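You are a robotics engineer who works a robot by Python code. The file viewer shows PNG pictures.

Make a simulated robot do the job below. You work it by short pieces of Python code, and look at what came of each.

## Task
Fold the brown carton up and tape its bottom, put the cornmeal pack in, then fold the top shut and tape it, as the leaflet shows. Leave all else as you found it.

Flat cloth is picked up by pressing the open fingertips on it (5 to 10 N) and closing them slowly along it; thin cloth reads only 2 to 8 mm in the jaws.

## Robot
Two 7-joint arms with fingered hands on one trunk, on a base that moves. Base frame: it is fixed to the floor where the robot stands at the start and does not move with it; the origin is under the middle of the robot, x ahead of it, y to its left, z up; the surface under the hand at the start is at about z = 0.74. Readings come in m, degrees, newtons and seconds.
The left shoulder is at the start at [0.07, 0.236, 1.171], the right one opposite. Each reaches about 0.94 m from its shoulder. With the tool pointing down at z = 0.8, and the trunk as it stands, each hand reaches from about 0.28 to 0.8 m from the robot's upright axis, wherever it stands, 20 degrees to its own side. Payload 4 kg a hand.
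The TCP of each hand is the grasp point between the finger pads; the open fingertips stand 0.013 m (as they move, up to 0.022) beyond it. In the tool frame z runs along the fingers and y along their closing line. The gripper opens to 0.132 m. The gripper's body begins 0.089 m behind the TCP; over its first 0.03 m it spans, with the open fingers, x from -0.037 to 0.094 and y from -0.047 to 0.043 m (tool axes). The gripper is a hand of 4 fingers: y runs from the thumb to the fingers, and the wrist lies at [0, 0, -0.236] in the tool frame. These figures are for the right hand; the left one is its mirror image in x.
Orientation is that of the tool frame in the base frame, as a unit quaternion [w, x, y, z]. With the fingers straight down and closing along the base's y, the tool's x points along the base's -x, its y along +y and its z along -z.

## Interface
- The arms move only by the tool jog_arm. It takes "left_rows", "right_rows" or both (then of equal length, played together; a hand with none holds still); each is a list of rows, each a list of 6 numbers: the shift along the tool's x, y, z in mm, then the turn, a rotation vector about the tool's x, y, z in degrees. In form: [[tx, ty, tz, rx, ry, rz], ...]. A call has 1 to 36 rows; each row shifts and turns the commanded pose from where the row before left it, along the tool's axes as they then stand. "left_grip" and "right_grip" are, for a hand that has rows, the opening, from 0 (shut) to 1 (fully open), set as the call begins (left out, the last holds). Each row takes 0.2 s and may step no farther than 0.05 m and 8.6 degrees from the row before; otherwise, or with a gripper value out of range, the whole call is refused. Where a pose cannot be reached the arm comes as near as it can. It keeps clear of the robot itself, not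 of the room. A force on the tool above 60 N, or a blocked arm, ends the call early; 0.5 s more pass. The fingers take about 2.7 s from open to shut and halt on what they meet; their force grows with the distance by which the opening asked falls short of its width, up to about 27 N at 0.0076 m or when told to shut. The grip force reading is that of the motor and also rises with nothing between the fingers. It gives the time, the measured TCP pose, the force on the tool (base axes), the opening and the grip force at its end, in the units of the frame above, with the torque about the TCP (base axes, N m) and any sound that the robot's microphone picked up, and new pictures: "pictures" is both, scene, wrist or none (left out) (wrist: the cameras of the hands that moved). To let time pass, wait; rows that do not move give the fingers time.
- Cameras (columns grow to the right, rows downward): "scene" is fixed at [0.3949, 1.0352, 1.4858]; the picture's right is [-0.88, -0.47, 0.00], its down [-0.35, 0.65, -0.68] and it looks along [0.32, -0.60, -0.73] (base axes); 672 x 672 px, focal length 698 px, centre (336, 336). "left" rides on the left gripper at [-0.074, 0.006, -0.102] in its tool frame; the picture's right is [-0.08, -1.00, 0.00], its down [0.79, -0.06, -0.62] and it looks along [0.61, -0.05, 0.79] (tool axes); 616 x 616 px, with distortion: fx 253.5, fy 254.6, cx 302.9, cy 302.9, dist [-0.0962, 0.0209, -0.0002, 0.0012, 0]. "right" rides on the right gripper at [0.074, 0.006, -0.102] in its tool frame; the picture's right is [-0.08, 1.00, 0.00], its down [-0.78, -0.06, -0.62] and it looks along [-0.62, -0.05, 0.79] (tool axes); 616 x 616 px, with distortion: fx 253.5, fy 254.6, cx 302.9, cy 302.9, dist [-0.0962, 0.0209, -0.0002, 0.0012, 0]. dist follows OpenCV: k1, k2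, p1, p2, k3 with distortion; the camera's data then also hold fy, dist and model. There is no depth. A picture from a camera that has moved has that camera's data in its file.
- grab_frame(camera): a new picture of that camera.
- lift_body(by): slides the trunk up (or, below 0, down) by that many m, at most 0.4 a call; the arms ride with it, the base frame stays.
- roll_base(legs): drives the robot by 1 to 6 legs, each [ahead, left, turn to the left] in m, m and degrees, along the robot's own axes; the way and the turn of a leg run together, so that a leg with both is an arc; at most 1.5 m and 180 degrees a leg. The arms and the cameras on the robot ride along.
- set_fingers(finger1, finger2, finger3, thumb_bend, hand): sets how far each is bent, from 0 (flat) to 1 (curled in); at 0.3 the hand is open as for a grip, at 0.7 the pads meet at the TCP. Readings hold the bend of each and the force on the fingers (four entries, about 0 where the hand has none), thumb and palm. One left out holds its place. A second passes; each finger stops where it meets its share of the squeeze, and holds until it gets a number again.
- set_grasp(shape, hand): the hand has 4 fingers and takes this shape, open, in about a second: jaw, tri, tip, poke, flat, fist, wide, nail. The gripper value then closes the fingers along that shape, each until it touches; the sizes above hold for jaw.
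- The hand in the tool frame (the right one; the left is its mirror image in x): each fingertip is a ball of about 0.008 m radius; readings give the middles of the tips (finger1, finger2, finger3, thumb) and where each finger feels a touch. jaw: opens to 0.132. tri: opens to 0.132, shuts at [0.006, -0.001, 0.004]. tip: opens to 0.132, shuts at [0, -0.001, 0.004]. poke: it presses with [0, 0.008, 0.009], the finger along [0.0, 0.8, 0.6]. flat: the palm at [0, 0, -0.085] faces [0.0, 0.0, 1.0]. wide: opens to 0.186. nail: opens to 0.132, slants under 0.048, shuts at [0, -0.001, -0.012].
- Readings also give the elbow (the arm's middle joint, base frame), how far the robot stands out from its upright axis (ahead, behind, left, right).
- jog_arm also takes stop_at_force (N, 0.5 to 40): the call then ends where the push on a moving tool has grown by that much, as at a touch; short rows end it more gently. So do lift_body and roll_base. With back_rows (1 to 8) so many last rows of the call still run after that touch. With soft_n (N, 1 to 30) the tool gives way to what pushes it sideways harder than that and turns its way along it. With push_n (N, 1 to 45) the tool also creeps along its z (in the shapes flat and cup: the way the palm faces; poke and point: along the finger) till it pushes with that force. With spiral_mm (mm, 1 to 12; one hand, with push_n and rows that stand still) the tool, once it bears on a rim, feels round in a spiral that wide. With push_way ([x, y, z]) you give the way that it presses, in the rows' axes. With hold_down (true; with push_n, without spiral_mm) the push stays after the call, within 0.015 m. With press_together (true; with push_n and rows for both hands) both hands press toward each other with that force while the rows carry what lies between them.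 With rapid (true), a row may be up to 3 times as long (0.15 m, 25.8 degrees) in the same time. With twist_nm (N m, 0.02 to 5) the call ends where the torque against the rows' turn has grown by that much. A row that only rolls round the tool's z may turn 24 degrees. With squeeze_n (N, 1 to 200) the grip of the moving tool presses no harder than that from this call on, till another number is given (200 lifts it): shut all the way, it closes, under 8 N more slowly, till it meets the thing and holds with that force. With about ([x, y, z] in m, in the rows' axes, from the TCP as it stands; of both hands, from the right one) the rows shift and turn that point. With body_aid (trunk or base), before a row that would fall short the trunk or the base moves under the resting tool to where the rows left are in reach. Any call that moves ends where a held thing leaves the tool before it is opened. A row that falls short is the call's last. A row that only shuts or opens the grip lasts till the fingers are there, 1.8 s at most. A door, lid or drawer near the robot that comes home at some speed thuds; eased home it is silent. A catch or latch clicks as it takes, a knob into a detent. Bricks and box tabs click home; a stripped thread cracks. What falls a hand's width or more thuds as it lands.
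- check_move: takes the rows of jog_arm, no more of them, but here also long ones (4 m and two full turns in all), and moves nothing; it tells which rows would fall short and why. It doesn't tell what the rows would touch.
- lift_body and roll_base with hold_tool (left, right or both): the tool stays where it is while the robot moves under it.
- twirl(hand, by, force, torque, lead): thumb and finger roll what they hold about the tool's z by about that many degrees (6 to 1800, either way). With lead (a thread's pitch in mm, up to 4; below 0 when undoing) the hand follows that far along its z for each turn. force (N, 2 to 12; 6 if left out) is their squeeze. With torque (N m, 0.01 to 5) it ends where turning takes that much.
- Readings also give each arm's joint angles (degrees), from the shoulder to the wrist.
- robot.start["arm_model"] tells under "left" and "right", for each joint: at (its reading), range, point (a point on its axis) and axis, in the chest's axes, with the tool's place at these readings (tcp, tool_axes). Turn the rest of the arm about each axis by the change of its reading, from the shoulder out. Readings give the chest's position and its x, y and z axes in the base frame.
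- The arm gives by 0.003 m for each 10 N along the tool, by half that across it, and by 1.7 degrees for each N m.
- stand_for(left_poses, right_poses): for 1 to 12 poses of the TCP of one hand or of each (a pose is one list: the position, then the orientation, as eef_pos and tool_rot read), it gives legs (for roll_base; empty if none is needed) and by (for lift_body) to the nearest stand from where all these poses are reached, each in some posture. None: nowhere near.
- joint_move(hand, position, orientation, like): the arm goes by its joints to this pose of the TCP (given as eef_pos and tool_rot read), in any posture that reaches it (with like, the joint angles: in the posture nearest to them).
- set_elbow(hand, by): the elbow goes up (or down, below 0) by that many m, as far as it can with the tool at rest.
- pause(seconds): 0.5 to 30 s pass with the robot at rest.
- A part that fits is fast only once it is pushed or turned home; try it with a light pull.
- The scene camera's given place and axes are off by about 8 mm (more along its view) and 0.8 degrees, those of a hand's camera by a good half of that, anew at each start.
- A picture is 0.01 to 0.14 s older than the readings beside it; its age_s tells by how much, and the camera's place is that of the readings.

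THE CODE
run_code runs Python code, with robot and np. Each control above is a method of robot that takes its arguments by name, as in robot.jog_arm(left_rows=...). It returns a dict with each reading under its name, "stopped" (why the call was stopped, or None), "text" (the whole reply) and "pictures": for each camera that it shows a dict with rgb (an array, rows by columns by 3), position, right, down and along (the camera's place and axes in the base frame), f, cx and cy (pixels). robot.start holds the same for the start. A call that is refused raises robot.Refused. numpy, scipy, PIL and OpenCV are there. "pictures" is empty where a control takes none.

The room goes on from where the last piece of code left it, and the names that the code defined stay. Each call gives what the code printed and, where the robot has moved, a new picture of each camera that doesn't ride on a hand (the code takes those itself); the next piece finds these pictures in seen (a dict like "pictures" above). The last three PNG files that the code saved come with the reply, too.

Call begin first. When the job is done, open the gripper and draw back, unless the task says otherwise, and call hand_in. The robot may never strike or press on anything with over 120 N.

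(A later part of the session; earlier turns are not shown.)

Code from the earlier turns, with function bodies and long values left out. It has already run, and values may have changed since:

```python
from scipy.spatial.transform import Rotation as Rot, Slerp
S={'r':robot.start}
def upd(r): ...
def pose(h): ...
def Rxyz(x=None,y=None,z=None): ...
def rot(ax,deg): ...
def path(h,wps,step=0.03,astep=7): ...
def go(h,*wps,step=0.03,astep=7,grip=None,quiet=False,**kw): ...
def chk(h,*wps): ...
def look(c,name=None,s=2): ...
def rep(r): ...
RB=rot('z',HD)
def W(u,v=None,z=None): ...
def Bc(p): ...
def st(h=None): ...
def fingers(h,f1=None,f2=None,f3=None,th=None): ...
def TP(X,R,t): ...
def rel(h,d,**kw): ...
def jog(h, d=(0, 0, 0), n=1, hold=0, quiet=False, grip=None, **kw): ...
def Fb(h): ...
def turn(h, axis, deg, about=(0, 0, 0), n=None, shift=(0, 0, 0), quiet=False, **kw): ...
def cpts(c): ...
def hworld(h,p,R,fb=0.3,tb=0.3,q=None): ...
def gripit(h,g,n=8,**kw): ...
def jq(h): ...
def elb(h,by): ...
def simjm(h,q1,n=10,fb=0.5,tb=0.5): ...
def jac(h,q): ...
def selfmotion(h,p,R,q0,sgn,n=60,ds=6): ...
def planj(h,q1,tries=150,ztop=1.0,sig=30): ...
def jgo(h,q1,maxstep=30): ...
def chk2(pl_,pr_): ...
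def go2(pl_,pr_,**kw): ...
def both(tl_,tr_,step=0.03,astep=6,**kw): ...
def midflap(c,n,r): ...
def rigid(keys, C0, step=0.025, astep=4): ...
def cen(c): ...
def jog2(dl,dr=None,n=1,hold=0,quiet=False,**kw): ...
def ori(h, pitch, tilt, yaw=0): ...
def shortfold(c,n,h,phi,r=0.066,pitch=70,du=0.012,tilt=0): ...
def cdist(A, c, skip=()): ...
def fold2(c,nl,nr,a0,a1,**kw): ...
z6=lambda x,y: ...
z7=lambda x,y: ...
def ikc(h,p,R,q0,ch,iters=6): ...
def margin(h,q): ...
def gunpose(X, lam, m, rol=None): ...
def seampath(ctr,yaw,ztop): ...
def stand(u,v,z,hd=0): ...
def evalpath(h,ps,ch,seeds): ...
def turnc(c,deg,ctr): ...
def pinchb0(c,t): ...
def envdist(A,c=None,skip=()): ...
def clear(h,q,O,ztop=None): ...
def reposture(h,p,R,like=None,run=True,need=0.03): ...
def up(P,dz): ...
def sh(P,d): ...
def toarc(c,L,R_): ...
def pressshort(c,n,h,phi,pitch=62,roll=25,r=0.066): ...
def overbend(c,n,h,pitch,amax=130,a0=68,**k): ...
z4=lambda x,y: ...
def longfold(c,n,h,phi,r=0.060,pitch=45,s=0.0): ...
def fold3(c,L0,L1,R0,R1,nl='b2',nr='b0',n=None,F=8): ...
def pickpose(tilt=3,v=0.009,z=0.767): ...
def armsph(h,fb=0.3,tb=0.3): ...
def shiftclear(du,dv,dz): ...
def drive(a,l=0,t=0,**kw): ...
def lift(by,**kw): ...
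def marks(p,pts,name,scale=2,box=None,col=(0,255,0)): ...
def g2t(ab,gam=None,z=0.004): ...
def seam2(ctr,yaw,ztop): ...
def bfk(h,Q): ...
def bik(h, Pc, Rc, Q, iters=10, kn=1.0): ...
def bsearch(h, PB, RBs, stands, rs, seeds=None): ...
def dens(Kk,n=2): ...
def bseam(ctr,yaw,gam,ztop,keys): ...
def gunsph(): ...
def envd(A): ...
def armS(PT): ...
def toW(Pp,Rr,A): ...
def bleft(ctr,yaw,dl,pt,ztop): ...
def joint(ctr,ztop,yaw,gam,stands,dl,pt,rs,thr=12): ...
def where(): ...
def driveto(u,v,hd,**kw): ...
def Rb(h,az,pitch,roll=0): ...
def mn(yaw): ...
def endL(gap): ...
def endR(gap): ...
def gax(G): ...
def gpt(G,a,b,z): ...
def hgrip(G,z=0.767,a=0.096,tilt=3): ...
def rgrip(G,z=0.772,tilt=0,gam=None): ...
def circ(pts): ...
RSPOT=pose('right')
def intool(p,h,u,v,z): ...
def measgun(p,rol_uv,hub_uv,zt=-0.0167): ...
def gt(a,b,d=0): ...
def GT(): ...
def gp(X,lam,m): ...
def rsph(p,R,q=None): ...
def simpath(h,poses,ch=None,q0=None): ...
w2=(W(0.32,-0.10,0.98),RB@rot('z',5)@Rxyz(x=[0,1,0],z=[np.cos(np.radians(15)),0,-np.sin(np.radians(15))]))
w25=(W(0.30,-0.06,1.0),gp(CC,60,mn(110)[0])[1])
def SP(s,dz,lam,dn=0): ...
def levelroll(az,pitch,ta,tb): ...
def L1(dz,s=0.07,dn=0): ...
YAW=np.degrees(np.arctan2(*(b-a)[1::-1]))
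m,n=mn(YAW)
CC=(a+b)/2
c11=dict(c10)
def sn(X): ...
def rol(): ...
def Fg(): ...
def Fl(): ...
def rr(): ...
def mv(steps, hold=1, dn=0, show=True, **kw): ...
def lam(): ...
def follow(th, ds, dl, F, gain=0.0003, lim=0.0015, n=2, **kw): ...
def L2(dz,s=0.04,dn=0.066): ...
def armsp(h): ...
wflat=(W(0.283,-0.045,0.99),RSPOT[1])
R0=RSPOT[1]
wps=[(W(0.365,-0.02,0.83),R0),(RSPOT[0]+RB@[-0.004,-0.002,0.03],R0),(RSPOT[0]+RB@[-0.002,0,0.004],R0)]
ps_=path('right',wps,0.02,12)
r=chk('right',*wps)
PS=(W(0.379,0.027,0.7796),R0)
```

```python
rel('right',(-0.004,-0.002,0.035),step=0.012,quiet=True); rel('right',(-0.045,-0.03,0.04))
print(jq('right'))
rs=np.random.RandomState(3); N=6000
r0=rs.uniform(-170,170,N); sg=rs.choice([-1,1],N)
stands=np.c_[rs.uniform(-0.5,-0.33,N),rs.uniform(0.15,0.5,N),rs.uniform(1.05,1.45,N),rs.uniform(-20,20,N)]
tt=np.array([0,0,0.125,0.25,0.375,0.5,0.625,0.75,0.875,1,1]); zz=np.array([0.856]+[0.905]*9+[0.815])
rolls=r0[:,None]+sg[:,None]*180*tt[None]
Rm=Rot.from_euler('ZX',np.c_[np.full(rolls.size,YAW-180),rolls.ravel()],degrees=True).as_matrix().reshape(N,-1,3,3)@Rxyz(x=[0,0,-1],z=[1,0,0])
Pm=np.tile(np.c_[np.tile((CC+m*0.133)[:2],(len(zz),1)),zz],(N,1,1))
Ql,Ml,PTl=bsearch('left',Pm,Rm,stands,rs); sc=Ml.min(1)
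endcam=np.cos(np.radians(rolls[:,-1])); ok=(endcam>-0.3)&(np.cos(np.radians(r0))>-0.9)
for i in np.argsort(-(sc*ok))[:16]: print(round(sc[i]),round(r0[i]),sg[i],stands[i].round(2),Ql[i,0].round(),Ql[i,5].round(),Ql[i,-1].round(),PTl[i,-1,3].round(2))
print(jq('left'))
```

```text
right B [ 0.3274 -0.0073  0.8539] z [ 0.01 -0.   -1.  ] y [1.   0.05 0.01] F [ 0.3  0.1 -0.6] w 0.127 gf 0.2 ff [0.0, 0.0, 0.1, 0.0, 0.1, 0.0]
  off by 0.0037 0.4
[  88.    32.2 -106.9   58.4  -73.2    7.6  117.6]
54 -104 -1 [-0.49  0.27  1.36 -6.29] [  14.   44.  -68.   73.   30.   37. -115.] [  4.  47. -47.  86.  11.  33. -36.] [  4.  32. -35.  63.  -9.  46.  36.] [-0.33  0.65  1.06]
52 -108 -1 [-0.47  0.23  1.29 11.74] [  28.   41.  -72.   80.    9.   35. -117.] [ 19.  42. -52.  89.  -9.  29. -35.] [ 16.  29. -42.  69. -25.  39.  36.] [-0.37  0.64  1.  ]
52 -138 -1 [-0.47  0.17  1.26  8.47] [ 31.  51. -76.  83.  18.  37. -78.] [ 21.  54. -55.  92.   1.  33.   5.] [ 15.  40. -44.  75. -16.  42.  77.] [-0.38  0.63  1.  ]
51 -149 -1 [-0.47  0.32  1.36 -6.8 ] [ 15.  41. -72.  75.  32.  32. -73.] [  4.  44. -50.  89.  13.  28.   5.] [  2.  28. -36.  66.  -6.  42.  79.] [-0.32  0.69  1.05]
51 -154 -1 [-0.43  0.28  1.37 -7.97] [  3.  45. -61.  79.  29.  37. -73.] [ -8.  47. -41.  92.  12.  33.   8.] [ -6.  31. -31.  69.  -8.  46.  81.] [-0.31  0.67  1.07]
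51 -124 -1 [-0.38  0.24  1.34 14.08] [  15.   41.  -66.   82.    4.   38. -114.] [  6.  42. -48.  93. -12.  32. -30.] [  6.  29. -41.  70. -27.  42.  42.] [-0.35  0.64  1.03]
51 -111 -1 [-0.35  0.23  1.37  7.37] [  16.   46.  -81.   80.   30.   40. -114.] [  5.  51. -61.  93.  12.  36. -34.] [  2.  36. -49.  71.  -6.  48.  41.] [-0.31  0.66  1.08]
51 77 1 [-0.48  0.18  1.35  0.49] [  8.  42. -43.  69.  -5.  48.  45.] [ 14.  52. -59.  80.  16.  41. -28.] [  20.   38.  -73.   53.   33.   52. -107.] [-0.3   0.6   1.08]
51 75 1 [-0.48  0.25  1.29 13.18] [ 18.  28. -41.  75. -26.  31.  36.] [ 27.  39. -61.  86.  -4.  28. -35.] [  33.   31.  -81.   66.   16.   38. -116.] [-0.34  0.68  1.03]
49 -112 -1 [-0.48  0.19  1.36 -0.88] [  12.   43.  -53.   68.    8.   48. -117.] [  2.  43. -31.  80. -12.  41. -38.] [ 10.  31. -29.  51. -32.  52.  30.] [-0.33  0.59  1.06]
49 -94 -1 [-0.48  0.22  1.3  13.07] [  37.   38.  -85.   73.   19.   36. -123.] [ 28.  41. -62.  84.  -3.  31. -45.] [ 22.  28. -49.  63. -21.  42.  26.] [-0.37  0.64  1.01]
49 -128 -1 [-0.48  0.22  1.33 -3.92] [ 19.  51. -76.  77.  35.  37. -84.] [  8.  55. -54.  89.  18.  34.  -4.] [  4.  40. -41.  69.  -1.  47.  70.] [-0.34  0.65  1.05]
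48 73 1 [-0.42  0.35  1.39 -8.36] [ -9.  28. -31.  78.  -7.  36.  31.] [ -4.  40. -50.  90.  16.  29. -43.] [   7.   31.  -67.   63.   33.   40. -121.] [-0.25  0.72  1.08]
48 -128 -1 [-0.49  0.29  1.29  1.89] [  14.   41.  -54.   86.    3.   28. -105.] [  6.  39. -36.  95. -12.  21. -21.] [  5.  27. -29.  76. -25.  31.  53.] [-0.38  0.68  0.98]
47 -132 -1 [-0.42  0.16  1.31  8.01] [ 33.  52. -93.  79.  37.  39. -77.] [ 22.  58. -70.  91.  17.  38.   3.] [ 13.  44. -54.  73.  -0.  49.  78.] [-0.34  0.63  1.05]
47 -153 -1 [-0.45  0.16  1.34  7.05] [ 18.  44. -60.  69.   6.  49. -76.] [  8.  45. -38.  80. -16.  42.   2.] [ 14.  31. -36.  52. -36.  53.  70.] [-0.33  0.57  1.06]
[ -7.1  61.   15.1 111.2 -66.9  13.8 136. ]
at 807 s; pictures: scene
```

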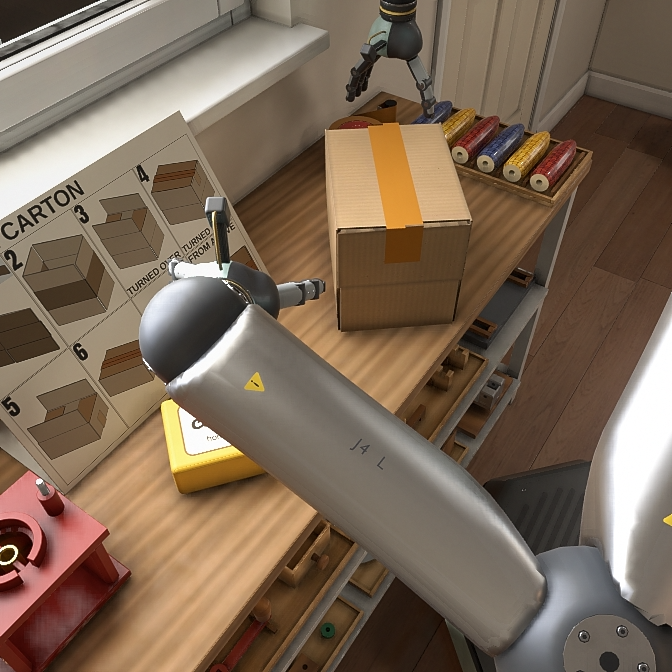

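```python
lift(0.08)
gripit('left',0.16,n=4); fingers('right',0.78,0.78,0.78,0.0); upd(robot.pause(seconds=1.5))
TL=np.array(S['r']['left_fingertips']); TR=np.array(S['r']['right_fingertips']); print(TL,TR)
CL=np.array([0,(TL[1,1]+TL[3,1])/2,0.005])
AX=CC-m*0.0035; AX[2]=0.859; HL=0.1215
def flipL(roll,z,gap): return TP(np.r_[(AX+m*(HL+0.008+gap))[:2],z],Rb('left',YAW-180,0,roll),CL)
Rr=RB@rot(n,-8*np.sign(np.cross(n,[0,0,-1])@m)*-1)@rot(m,-10)@rot('z',-28)@Rxyz(y=[1,0,0],z=[0,0,-1]); print((RB.T@Rr).round(2))
def flipR(z,gap): return TP(np.r_[(AX-m*(HL+0.008+gap))[:2],z],Rr,TR[3])
for z in (0.859,0.908,0.812):
    for g in (0.02,-0.006):
        A=hworld('right',*flipR(z,g),0.78,0); sp=np.sort(-(A[:,:3]-AX)@m-HL-A[:,3])
        print(z,g,envdist(A),'plane',sp[[0,3,4,6]].round(3),'low',(A[:,2]-A[:,3]).min().round(3))
wl=[flipL(40,0.93,0.10),flipL(85,0.859,0.03),flipL(85,0.859,0),flipL(85,0.908,0),flipL(175,0.908,0),flipL(265,0.908,0),flipL(265,0.812,0)]
ps_=path('left',wl,0.08,25)
for (p_,R_),(q,mg) in zip(ps_,simpath('left',ps_)): print(Bc(p_).round(3),q.round(),round(mg),envdist(hworld('left',p_,R_,0.64,0.64,q)))
chk('left',*wl); chk('right',flipR(0.88,0.03),flipR(0.859,0),flipR(0.908,0),flipR(0.812,0))
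```

```text
chest [-0.3324  0.2759  1.3459]
left B [0.1458 0.6097 1.0517] z [ 0.46 -0.68 -0.57] y [0.83 0.56 0.  ] F [ 0.1 -0.1  0.5] w 0.0206 gf 0.0 ff [0.0, 0.1, 0.0, 0.1, 0.0, 0.1]
[[-0.0226  0.0179  0.0051]
 [-0.0003  0.0185  0.0046]
 [ 0.0232  0.0179  0.0057]
 [-0.0007 -0.0198  0.0035]] [[ 0.0229 -0.0052 -0.0053]
 [-0.0001 -0.0048 -0.0057]
 [-0.023  -0.0049 -0.0046]
 [ 0.0007 -0.0994 -0.0109]]
[[ 0.47  0.88  0.05]
 [ 0.85 -0.47  0.22]
 [ 0.21 -0.06 -0.98]]
0.859 0.02 (0.021, 'sill', 41) plane [0.024 0.032 0.04  0.054] low 0.837
0.859 -0.006 (0.037, 'sill', 41) plane [-0.002  0.006  0.014  0.028] low 0.837
0.908 0.02 (0.027, 'sill', 41) plane [0.024 0.032 0.04  0.054] low 0.886
0.908 -0.006 (0.042, 'sill', 41) plane [-0.002  0.006  0.014  0.028] low 0.886
0.812 0.02 (0.026, 'sill', 41) plane [0.024 0.032 0.04  0.054] low 0.79
0.812 -0.006 (0.041, 'sill', 41) plane [-0.002  0.006  0.014  0.028] low 0.79
[0.1   0.56  1.011] [-28.  51.  20. 119. -50.  14. 115.] 25 (0.149, 'mill', 40)
[0.054 0.511 0.971] [-37.  40.  13. 117. -40.  21.  87.] 27 (0.147, 'pack', 43)
[0.008 0.461 0.93 ] [-38.  36.   0. 108. -33.  36.  61.] 28 (0.107, 'pack', 43)
[0.03  0.434 0.895] [-29.  37. -12. 102. -26.  36.  38.] 37 (0.071, 'pack', 43)
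[0.052 0.406 0.86 ] [-20.  37. -24.  94. -20.  37.  16.] 46 (0.041, 'pack', 36)
[0.07  0.383 0.86 ] [-17.  35. -27.  93. -18.  34.  16.] 49 (0.034, 'pack', 43)
[0.07  0.383 0.909] [-20.  39. -25. 104. -16.  29.  21.] 40 (0.079, 'pack', 36)
[0.07  0.383 0.908] [-18.  42. -30. 104.  -9.  29.   2.] 40 (0.079, 'pack', 36)
[0.07  0.383 0.908] [-15.  45. -35. 104.  -4.  29. -18.] 40 (0.079, 'pack', 36)
[0.07  0.382 0.908] [-13.  47. -40. 104.   1.  29. -38.] 40 (0.079, 'pack', 36)
[0.07  0.382 0.908] [-10.  49. -45. 104.   6.  29. -59.] 40 (0.064, 'pack', 41)
[0.07  0.382 0.908] [ -7.  50. -50. 104.  10.  29. -79.] 40 (0.039, 'pack', 41)
[0.07  0.383 0.908] [  -5.   52.  -54.  103.   13.   29. -100.] 41 (0.032, 'pack', 41)
[0.07  0.383 0.908] [  -2.   53.  -59.  103.   17.   29. -121.] 41 (0.046, 'pack', 41)
[0.07  0.383 0.907] [   2.   54.  -64.  103.   21.   28. -142.] 30 (0.073, 'pack', 41)
[0.07  0.383 0.859] [   3.   48.  -67.   93.   23.   34. -141.] 31 (0.026, 'pack', 41)
[0.07  0.383 0.811] [   5.   42.  -70.   81.   25.   40. -140.] 32 (-0.009, 'pack', 41)
16 rows: every row is in reach
left fingertips at the last pose, as now bent (base frame): [[0.652, 0.38, 0.79], [0.632, 0.368, 0.792], [0.613, 0.355, 0.794], [0.635, 0.371, 0.83]]
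5 rows: every row is in reach
right fingertips at the last pose, as now bent (base frame): [[0.862, 0.114, 0.807], [0.849, 0.096, 0.802], [0.835, 0.077, 0.797], [0.771, 0.148, 0.813]]
at 816 s; pictures: scene
```

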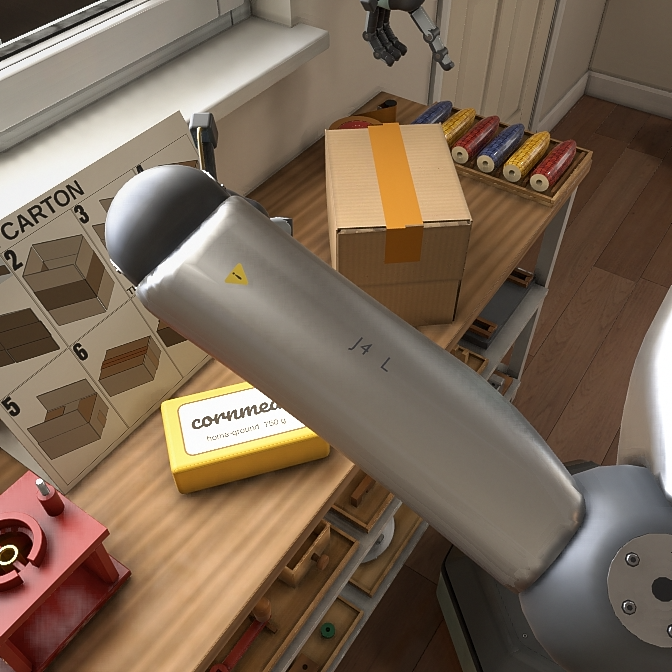

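```python
fingers('right',0.93,0.93,0.93,0.0); HL=0.124
ps_=path('right',[flipR(0.90,0.04),flipR(0.859,0.012)],0.03,10)
print([envdist(hworld('right',p_,R_,0.93,0),c11) for p_,R_ in ps_])
go('right',flipR(0.90,0.04),flipR(0.859,0.012),step=0.02)
go('left',flipL(40,0.93,0.10),flipL(85,0.859,0.04),flipL(85,0.859,0.012),step=0.025)
print(jq('left'),jq('right'))
for i in range(10):
    fl=Fb('left')@m; fr=-Fb('right')@m
    if i and min(fl,fr)>5.5: break
    jog2(-m*(0.004 if i<2 else 0.002 if i<4 else 0.0005),m*(0.004 if i<2 else 0.0025),n=1,hold=2,quiet=True); print(sn(Bc(pose('left')[0])),Fb('left').round(1),Fb('right').round(1),S['r']['left_finger forces'],S['r']['right_finger forces'],S['r']['right_fingertips'][3])
pl=look('left','l.png',1); pr=look('right','r.png',1)
```

```text
[(0.042, 'sill', 8), (0.034, 'sill', 8), (0.026, 'sill', 41), (0.011, 'sill', 41), (0.016, 'sill', 41), (0.018, 'w1', 27)]
right B [0.3317 0.1214 0.8427] z [ 0.05  0.21 -0.98] y [ 0.88 -0.47 -0.05] F [ 0.2  0.  -0.1] w 0.0659 gf 0.0 ff [0.1, 0.0, 0.0, 0.0, 0.1, 0.1]
left B [0.0609 0.393  0.8597] z [ 0.63 -0.78 -0.  ] y [0.07 0.05 1.  ] F [-0.6 -0.3  0.7] w 0.0206 gf 0.0 ff [0.0, 0.0, 0.0, 0.0, 0.0, 0.0]
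[-21.6  28.7 -14.1  93.2 -33.2  32.6   8. ] [ 73.2  24.4 -95.7  51.8 -61.4   4.7 149.3]
[ 0.1419 -0.0022 -0.072 ] [ 0.5 -0.2  0.3] [ 0.7 -0.6 -0.1] [0.0, 0.0, 0.1, 0.0, 0.1, 0.1] [0.0, 0.0, 0.0, 0.1, 0.1, 0.0] [0.0001, -0.0944, -0.0081]
[ 0.1393 -0.0011 -0.0721] [ 0.8  1.  -0.4] [ 0.  -0.2 -0.3] [0.1, 0.0, 0.1, 0.0, 0.0, 0.0] [0.0, 0.0, 0.0, 0.0, 0.0, 0.0] [0.0001, -0.0944, -0.0081]
[ 0.1355 -0.0015 -0.0713] [0.8 0.2 0.2] [-0.  -0.7  0.1] [0.0, 0.0, 0.2, 0.0, 0.1, 0.0] [0.0, 0.0, 0.0, 0.0, 0.0, 0.1] [0.0001, -0.0944, -0.0081]
[ 0.1339  0.0003 -0.0712] [-0.9  0.1 -0.2] [ 0.9 -0.8 -0.5] [0.1, 0.0, 1.4, 0.1, 0.4, 0.0] [0.1, 0.0, 0.1, 0.1, 1.4, 0.0] [-0.0001, -0.0938, -0.0092]
[ 0.1345  0.0005 -0.0723] [-4.3  6.2  1.3] [ 3.9 -6.5 -0.4] [0.1, 0.0, 6.2, 0.0, 0.4, 0.0] [0.1, 0.0, 0.0, 0.0, 6.5, 0.0] [-0.0001, -0.0938, -0.0092]
at 829 s; pictures: scene, l.png, r.png
```

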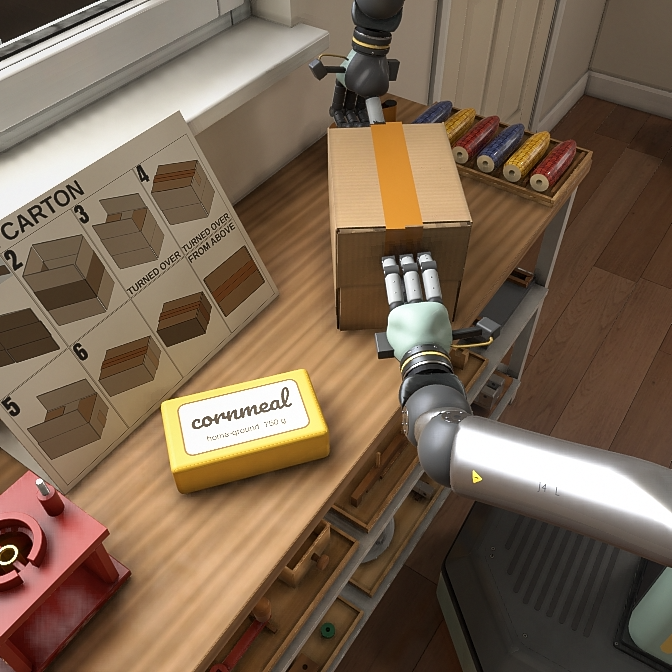

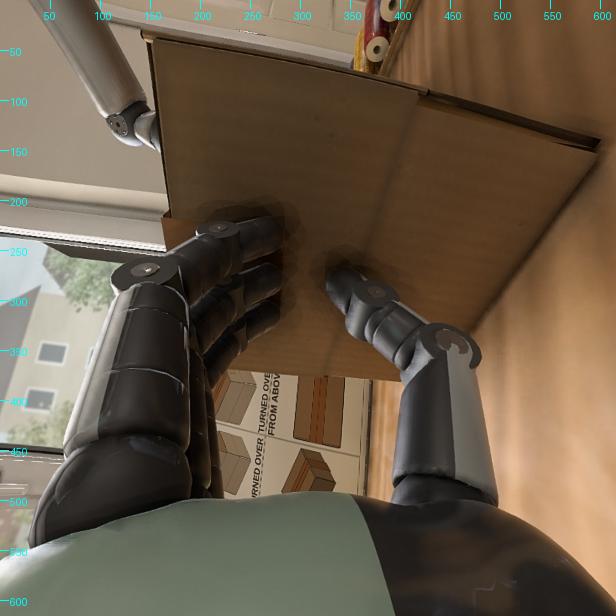

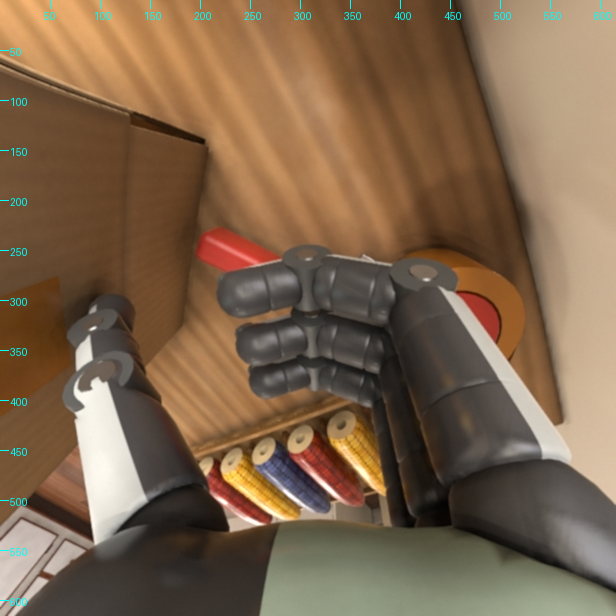

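```python
def ff(h): return np.array(S['r'][h+'_finger forces'])
def turnL(rv,sh_=0):
    r=upd(robot.jog_arm(left_rows=[[0,0,sh_*1000,float(rv[0]),float(rv[1]),0]]+[[0]*6]*2,about=[float(x) for x in CL])); rep(r)
for i in range(9):
    f=ff('left'); tot=f[[0,1,2,4]].sum(); ex=(f[2]-f[0])/max(tot,1); ey=(f[4]-f[:3].sum()*0.75)/max(tot,1)
    print(f,ff('right')[4],round(ex,2),round(ey,2))
    if i and abs(ex)<0.2 and abs(ey)<0.3 and tot>9.5: break
    # turning about +y takes the +x finger back; about +x takes the -y thumb back
    turnL([1.6*ey,1.8*ex],np.clip((11-tot)*0.0003,-0.001,0.001))
st()
```

```text
[0.1 0.  6.2 0.  0.4 0. ] 6.5 0.91 -0.65
[0.9 0.1 0.3 0.1 1.8 0.1] 3.2 -0.19 0.27
[2.8 0.1 0.  0.1 2.7 0. ] 4.8 -0.5 0.09
[3.5 0.  2.1 0.  0.6 0. ] 6.3 -0.23 -0.58
[0.  0.1 0.5 0.  6.4 0. ] 6.9 0.07 0.85
[0.  0.4 0.8 0.1 1.6 0. ] 2.5 0.29 0.25
[1.7 2.1 1.3 0.  0.5 0.1] 5.6 -0.07 -0.59
[5.9 0.4 3.8 0.  0.6 0. ] 11.1 -0.2 -0.65
[0.5 0.  1.2 0.1 7.4 0. ] 9.2 0.08 0.67
left B [0.0728 0.3813 0.8578] z [ 0.63 -0.78  0.  ] y [0.07 0.06 1.  ] F [-6.5  7.7 -0.7] w 0.0202 gf 0.0 ff [0.0, 0.2, 2.7, 0.0, 7.0, 0.1]
right B [0.3235 0.1283 0.8437] z [ 0.05  0.21 -0.98] y [ 0.88 -0.47 -0.05] F [ 6.6 -7.2 -0.7] w 0.063 gf 5.0 ff [0.0, 0.1, 0.0, 0.0, 10.0, 0.0]
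at 839 s; pictures: scene
```

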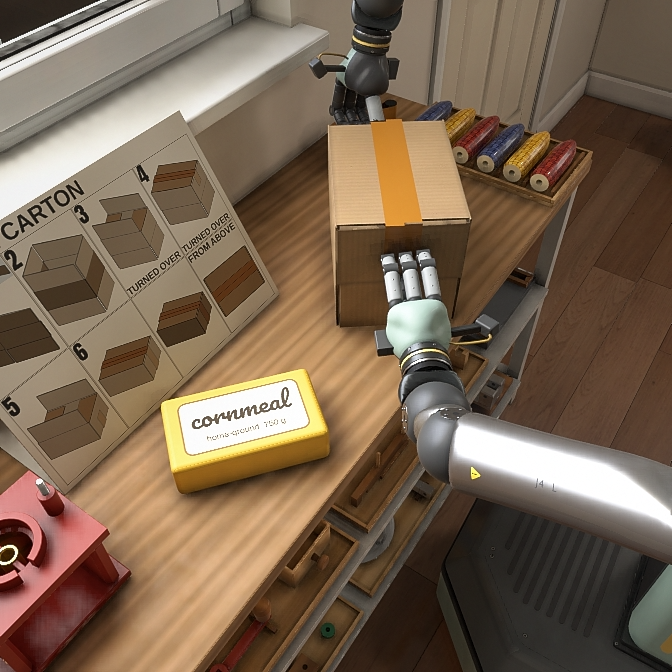

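```python
jog2(m*0.004,-m*0.001,n=2,hold=1,quiet=True)
sw=sn(Bc(pose('left')[0]))[0]; print('tcp s',sw, Fb('left'),Fb('right'))
jog('left',m*0.03,n=3,hold=0,quiet=True)
def thumbR(): p_,R_=pose('right'); return Bc(p_+R_@np.array(S['r']['right_fingertips'][3]))
PV=thumbR(); print('pivot',sn(PV))
RF0=Rb('left',YAW-180+1.5,-4,180)
def fL(gap,R=None): 
    X=CC+m*(sw-0.0035+gap); X[2]=0.858; return TP(X,RF0 if R is None else R,[0,0,0])
ps_=path('left',[fL(0.03,Rb('left',YAW-180,0,130)),fL(0.03)],0.03,16)
print([(envdist(hworld('left',p_,R_,0.36,0.36,q),skip=('pack',))[0],round(mg)) for (p_,R_),(q,mg) in zip(ps_,simpath('left',ps_))])
go('left',fL(0.03,Rb('left',YAW-180,0,130)),fL(0.03),astep=6)
gripit('left',0.85,n=4)
go('left',fL(0.006),step=0.008,stop_at_force=5); print(jq('left'),S['r']['left_fingertips'])
pl=look('left','l.png',1)
```

```text
tcp s 0.1307 [-4.4512  4.5163  0.2   ] [ 3.6796 -4.8073 -1.4   ]
pivot [-0.1388  0.0016 -0.075 ]
[(0.045, 45), (0.05, 46), (0.059, 47), (0.057, 48), (0.041, 49), (0.025, 51), (0.013, 53)]
left B [0.0528 0.4039 0.8581] z [ 0.65 -0.76  0.07] y [-0.76 -0.65 -0.  ] F [ 0.7  0.1 -0.2] w 0.0198 gf 0.0 ff [0.0, 0.1, 0.1, 0.0, 0.1, 0.0]
left B [0.0527 0.4039 0.858 ] z [ 0.65 -0.76  0.07] y [-0.76 -0.65  0.  ] F [ 0.4  1.  -0.9] w 0.1106 gf 0.1 ff [0.0, 0.0, 0.1, 0.0, 0.1, 0.0]
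left B [0.0682 0.3842 0.8589] z [ 0.64 -0.77  0.07] y [-0.77 -0.64  0.  ] F [-1.2  2.   0.8] w 0.1107 gf 0.0 ff [2.6, 0.0, 0.0, 0.0, 0.0, 0.0]
[-14.5  36.8 -34.3  90.6  -8.2  40.1 -74.8] [[-0.0222, 0.0658, 0.0039], [-0.0002, 0.0642, 0.0047], [0.023, 0.0645, 0.0048], [0.0001, -0.0656, 0.0047]]
at 850 s; pictures: scene, l.png
```

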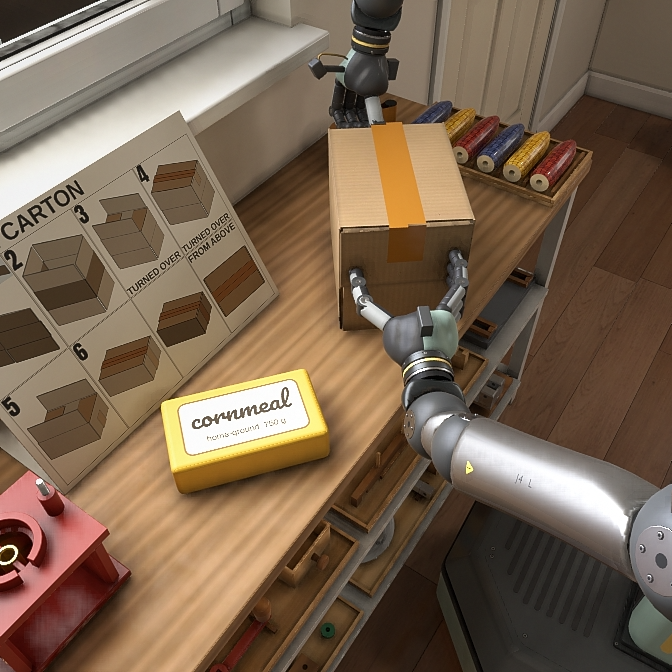

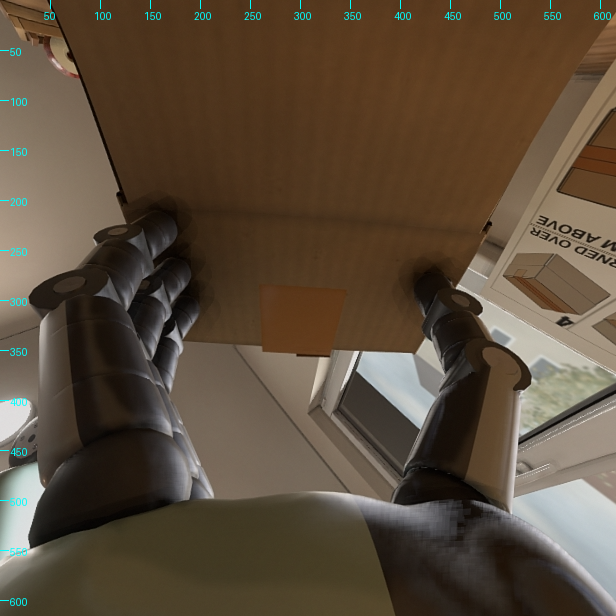

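```python
CL=np.array([0,0,0.005])
for i in range(9):
    f=ff('left'); tot=f[[0,1,2,4]].sum(); ey=(f[4]-f[:3].sum())/max(tot,1)
    print(f,ff('right')[4],round(ey,2))
    if i and abs(ey)<0.25 and tot>11: break
    turnL([0.9*ey,0],np.clip((12.5-tot)*0.0004,-0.001,0.0018))
jog2((0,0,0.015),n=5,hold=1); print(ff('left'),ff('right'))
```

```text
[2.6 0.  0.  0.  0.  0. ] 2.5 -1.0
[2.7 0.  0.  0.  1.8 0.1] 3.8 -0.2
[4.9 0.  0.  0.  3.1 0. ] 8.3 -0.23
[2.7 0.1 0.  0.  1.9 0.2] 4.8 -0.19
[3.1 0.  0.1 0.  2.3 0.1] 4.8 -0.16
[3.6 0.  0.  0.1 3.5 0. ] 6.9 -0.01
[5.6 0.  0.  0.  5.1 0. ] 10.9 -0.05
[6.8 0.  0.  0.  6.5 0. ] 13.3 -0.02
left B [0.074  0.379  0.8722] z [ 0.62 -0.78  0.06] y [-0.78 -0.62 -0.  ] F [-8.9 11.7 -1.1] w 0.1113 gf 0.1 ff [6.5, 0.0, 0.0, 0.0, 7.1, 0.1]
right B [0.3234 0.1251 0.859 ] z [ 0.06  0.21 -0.98] y [ 0.88 -0.47 -0.05] F [  8.2 -11.2  -0.3] w 0.0626 gf 6.8 ff [0.0, 0.0, 0.0, 0.1, 13.7, 0.0]
[6.5 0.  0.  0.  7.1 0.1] [ 0.   0.   0.   0.1 13.7  0. ]
at 859 s; pictures: scene
```

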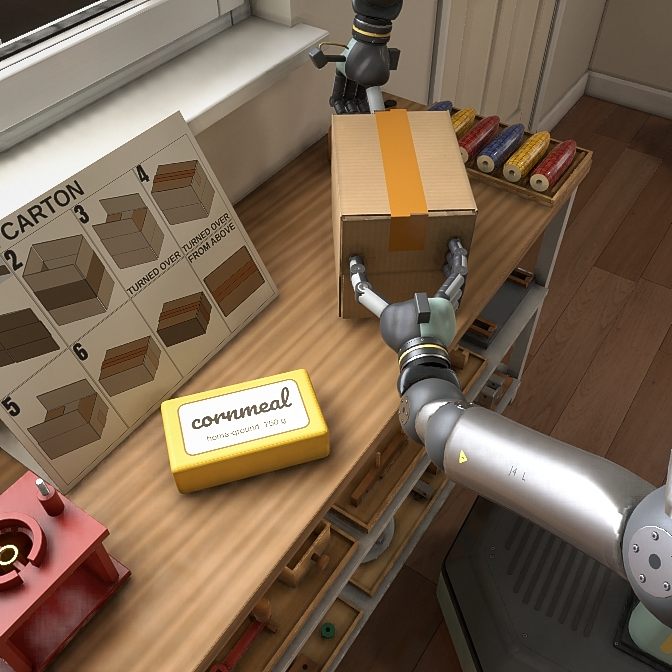

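```python
jog2((0,0,0.04),n=10,hold=1); print(ff('left'),ff('right'))
def flipstep(deg):
    p_,R_=pose('left'); X=Bc(p_+R_@CL); PV=thumbR(); ax=(PV-X)/np.linalg.norm(PV-X)
    turn('left',ax,deg,about=CL,n=int(abs(deg)/3),quiet=True)
    f=ff('left'); print(sn(X),sn(PV),f,ff('right')[4],S['r']['right_torque'],jq('left').round())
    return f
for k in range(3):
    f=flipstep(-30); tot=f[[0,1,2,4]].sum()
    if S['r']['stopped'] or tot<6: break
    ey=(f[4]-f[:3].sum())/tot
    if abs(ey)>0.35 or abs(tot-13)>3: turnL([0.9*ey,0],np.clip((13-tot)*0.0004,-0.0015,0.0018)); print('  adj',ff('left'))
```

```text
left B [0.0747 0.3805 0.9129] z [ 0.62 -0.78  0.06] y [-0.78 -0.62  0.  ] F [-7.8  9.7 -1.9] w 0.1127 gf 0.1 ff [7.0, 0.0, 0.1, 0.1, 5.9, 0.0]
right B [0.3249 0.1254 0.8989] z [ 0.05  0.21 -0.98] y [ 0.88 -0.47 -0.05] F [ 8.4 -9.9  0.3] w 0.0633 gf 6.3 ff [0.0, 0.0, 0.1, 0.1, 12.8, 0.0]
[7.  0.  0.1 0.1 5.9 0. ] [ 0.   0.   0.1  0.1 12.8  0. ]
[ 0.1214  0.002  -0.0178] [-0.1464  0.0006 -0.02  ] [7.  0.  0.  0.  7.1 0. ] 14.0 [0.09, 0.03, 0.48] [-21.  37. -25. 103. -14.  31. -45.]
[ 0.1211 -0.     -0.0183] [-0.1466 -0.     -0.0196] [3.5 0.5 1.  0.  7.8 0.1] 12.5 [0.07, 0.05, 0.45] [-24.  33. -19. 104. -19.  28. -18.]
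[ 0.1214 -0.0002 -0.0184] [-0.1443 -0.0007 -0.0193] [1.3 1.9 1.4 0.1 5.2 0.1] 9.9 [0.09, 0.06, 0.39] [-25.  29. -14. 106. -25.  24.  10.]
  adj [2.6 0.2 0.  0.1 7.8 0. ]
at 871 s; pictures: scene
```

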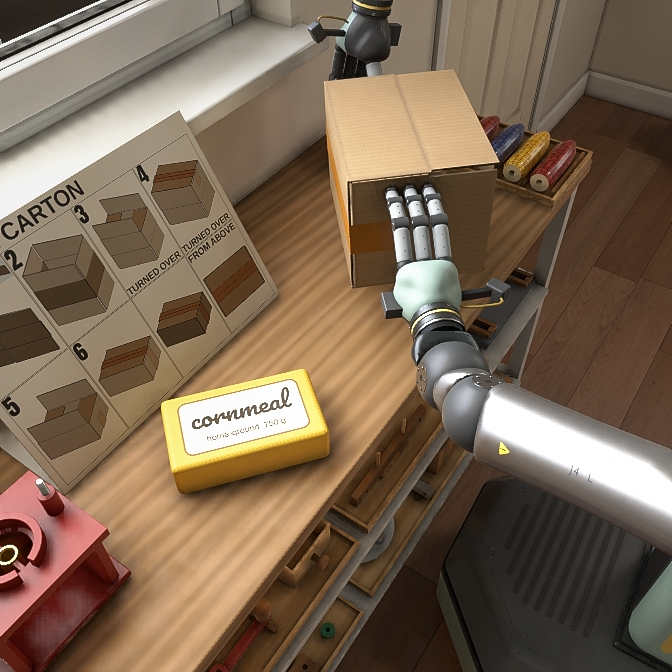

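```python
def bal(F=13,it=3):
    for i in range(it):
        f=ff('left'); tot=f[[0,1,2,4]].sum(); ey=(f[4]-f[:3].sum())/max(tot,1)
        if abs(ey)<0.3 and abs(tot-F)<2.5: break
        turnL([0.7*ey,0],np.clip((F-tot)*0.0004,-0.0015,0.0018)); print('  adj',ff('left'),S['r']['left_fingertips'][0])
bal()
pl=look('left','l.png',1)
for k in range(3):
    f=flipstep(-30); tot=f[[0,1,2,4]].sum()
    if S['r']['stopped'] or tot<5: break
    bal()
st()
pl=look('left','l2.png',1)
```

```text
adj [2.8 1.6 0.5 0.  6.8 0. ] [-0.0233, 0.0643, 0.0032]
[ 0.1172  0.0023 -0.0175] [-0.1469  0.0025 -0.0206] [2.5 1.8 1.5 0.1 6.2 0. ] 11.9 [0.09, 0.06, 0.4] [-26.  26. -10. 107. -31.  20.  38.]
[ 0.1171  0.0022 -0.0173] [-0.1476  0.0025 -0.0219] [0.  1.5 4.2 0.  6.  0. ] 11.8 [0.08, 0.02, 0.43] [-26.  23.  -6. 107. -38.  17.  66.]
[ 0.1169  0.0019 -0.0178] [-0.1481  0.0045 -0.0238] [0.1 4.9 0.3 0.  3.6 0. ] 9.1 [-0.03, 0.03, 0.34] [-25.  20.  -2. 106. -44.  16.  94.]
  adj [0.1 1.7 4.6 0.1 6.3 0. ] [-0.0233, 0.0643, 0.0032]
left B [0.0783 0.3765 0.9136] z [ 0.64 -0.77 -0.07] y [0.77 0.64 0.  ] F [-7.7  9.6 -0.5] w 0.1117 gf 0.1 ff [0.1, 1.7, 4.6, 0.1, 6.3, 0.0]
right B [0.3241 0.1258 0.8978] z [ 0.06  0.21 -0.98] y [ 0.88 -0.47 -0.05] F [  7.9 -10.2  -0.8] w 0.061 gf 6.1 ff [0.0, 0.0, 0.1, 0.0, 12.7, 0.0]
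at 881 s; pictures: scene, l.png, l2.png
```

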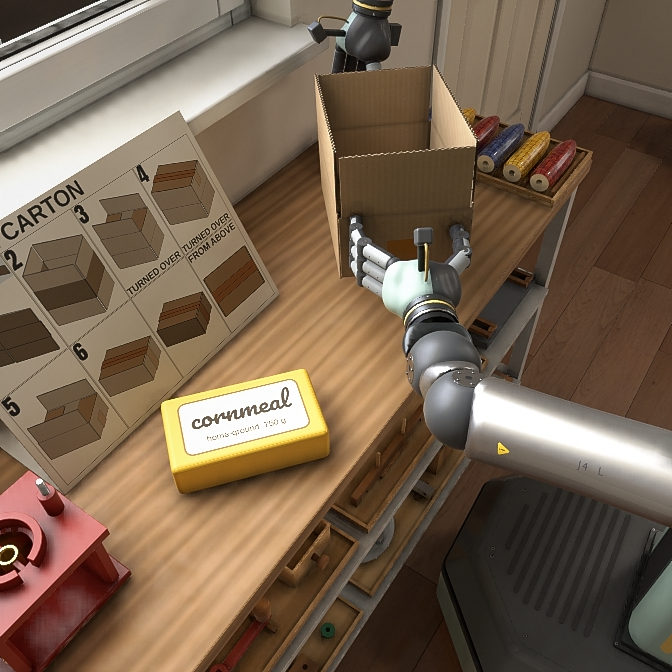

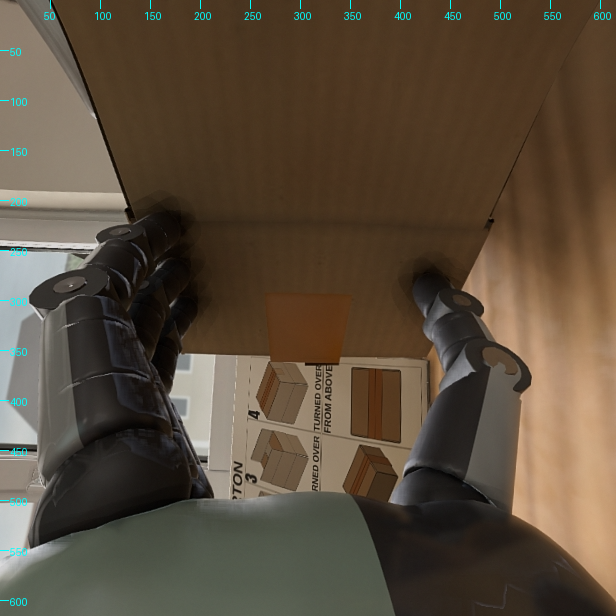

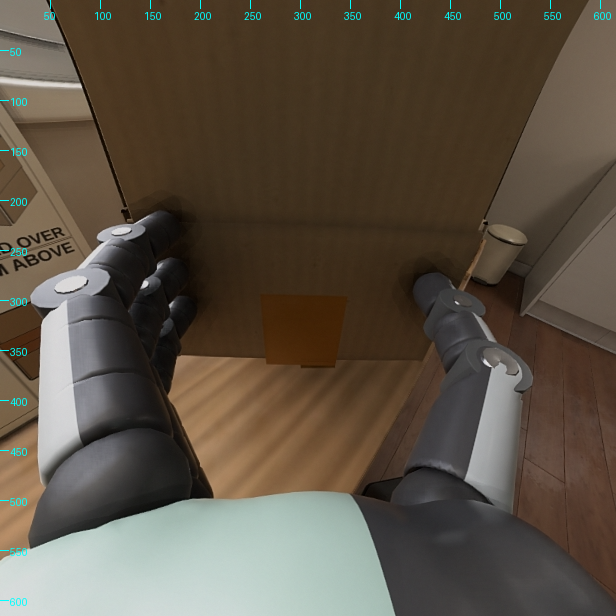

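```python
jog2((0,0,-0.08),n=20,hold=1); print(ff('left'))
for i in range(12):
    fz=Fb('left')[2]+Fb('right')[2]
    if i and fz>1.5: break
    jog2((0,0,-0.0025),n=1,hold=2,quiet=True); print(Bc(pose('left')[0]).round(4),Fb('left').round(1),Fb('right').round(1),ff('left'))
jog2(m*0.008,-m*0.006,n=4,hold=1)
jog2(m*0.04+[0,0,0.02],-m*0.008+[0,0,0.03],n=4,hold=1)
ps=look('scene','s.png',2)
```

```text
left B [0.0764 0.3752 0.8337] z [ 0.63 -0.77 -0.06] y [0.78 0.63 0.  ] F [-8.9 10.8 -0.6] w 0.1119 gf 0.0 ff [5.0, 0.1, 1.4, 0.0, 7.4, 0.0]
right B [0.3262 0.1239 0.8197] z [ 0.06  0.21 -0.98] y [ 0.88 -0.47 -0.05] F [ 8.7 -9.8 -1.8] w 0.0633 gf 6.5 ff [0.1, 0.0, 0.0, 0.1, 14.0, 0.0]
[5.  0.1 1.4 0.  7.4 0. ]
[0.0763 0.3749 0.8321] [-10.8  10.7  -0.2] [  8.7 -10.7  -1.3] [3.9 1.8 0.7 0.  8.3 0. ]
[0.0771 0.3762 0.8287] [-8.6 10.9  0.3] [  8.9 -10.7   0.5] [5.8 0.6 0.  0.1 8.1 0. ]
[0.0777 0.3745 0.8261] [-10.   11.2  -0.5] [ 11.4 -10.5   0. ] [6.3 0.1 0.  0.  8.2 0. ]
[0.0766 0.3761 0.8239] [-9.4 11.1  0.6] [  9.1 -10.6   4.8] [3.3 3.5 0.2 0.  7.8 0. ]
left B [0.0736 0.3768 0.8246] z [ 0.63 -0.77 -0.06] y [0.77 0.64 0.  ] F [-1.6  1.  -0.6] w 0.111 gf 0.0 ff [0.2, 0.0, 0.0, 0.1, 1.7, 0.0]
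right B [0.3253 0.1259 0.8087] z [ 0.05  0.22 -0.97] y [ 0.88 -0.47 -0.06] F [ 0.9 -1.4  0.6] w 0.0633 gf 0.8 ff [0.0, 0.0, 0.0, 0.0, 1.9, 0.0]
left B [0.0503 0.4089 0.8442] z [ 0.64 -0.77 -0.06] y [0.77 0.64 0.  ] F [0.3 1.1 0.1] w 0.1114 gf 0.1 ff [0.0, 0.0, 0.0, 0.0, 0.0, 0.0]
right B [0.3292 0.1205 0.8382] z [ 0.05  0.22 -0.97] y [ 0.88 -0.47 -0.06] F [-0.9  0.1 -0.5] w 0.0656 gf 0.0 ff [0.0, 0.1, 0.0, 0.1, 0.0, 0.0]
at 894 s; pictures: scene, s.png
```

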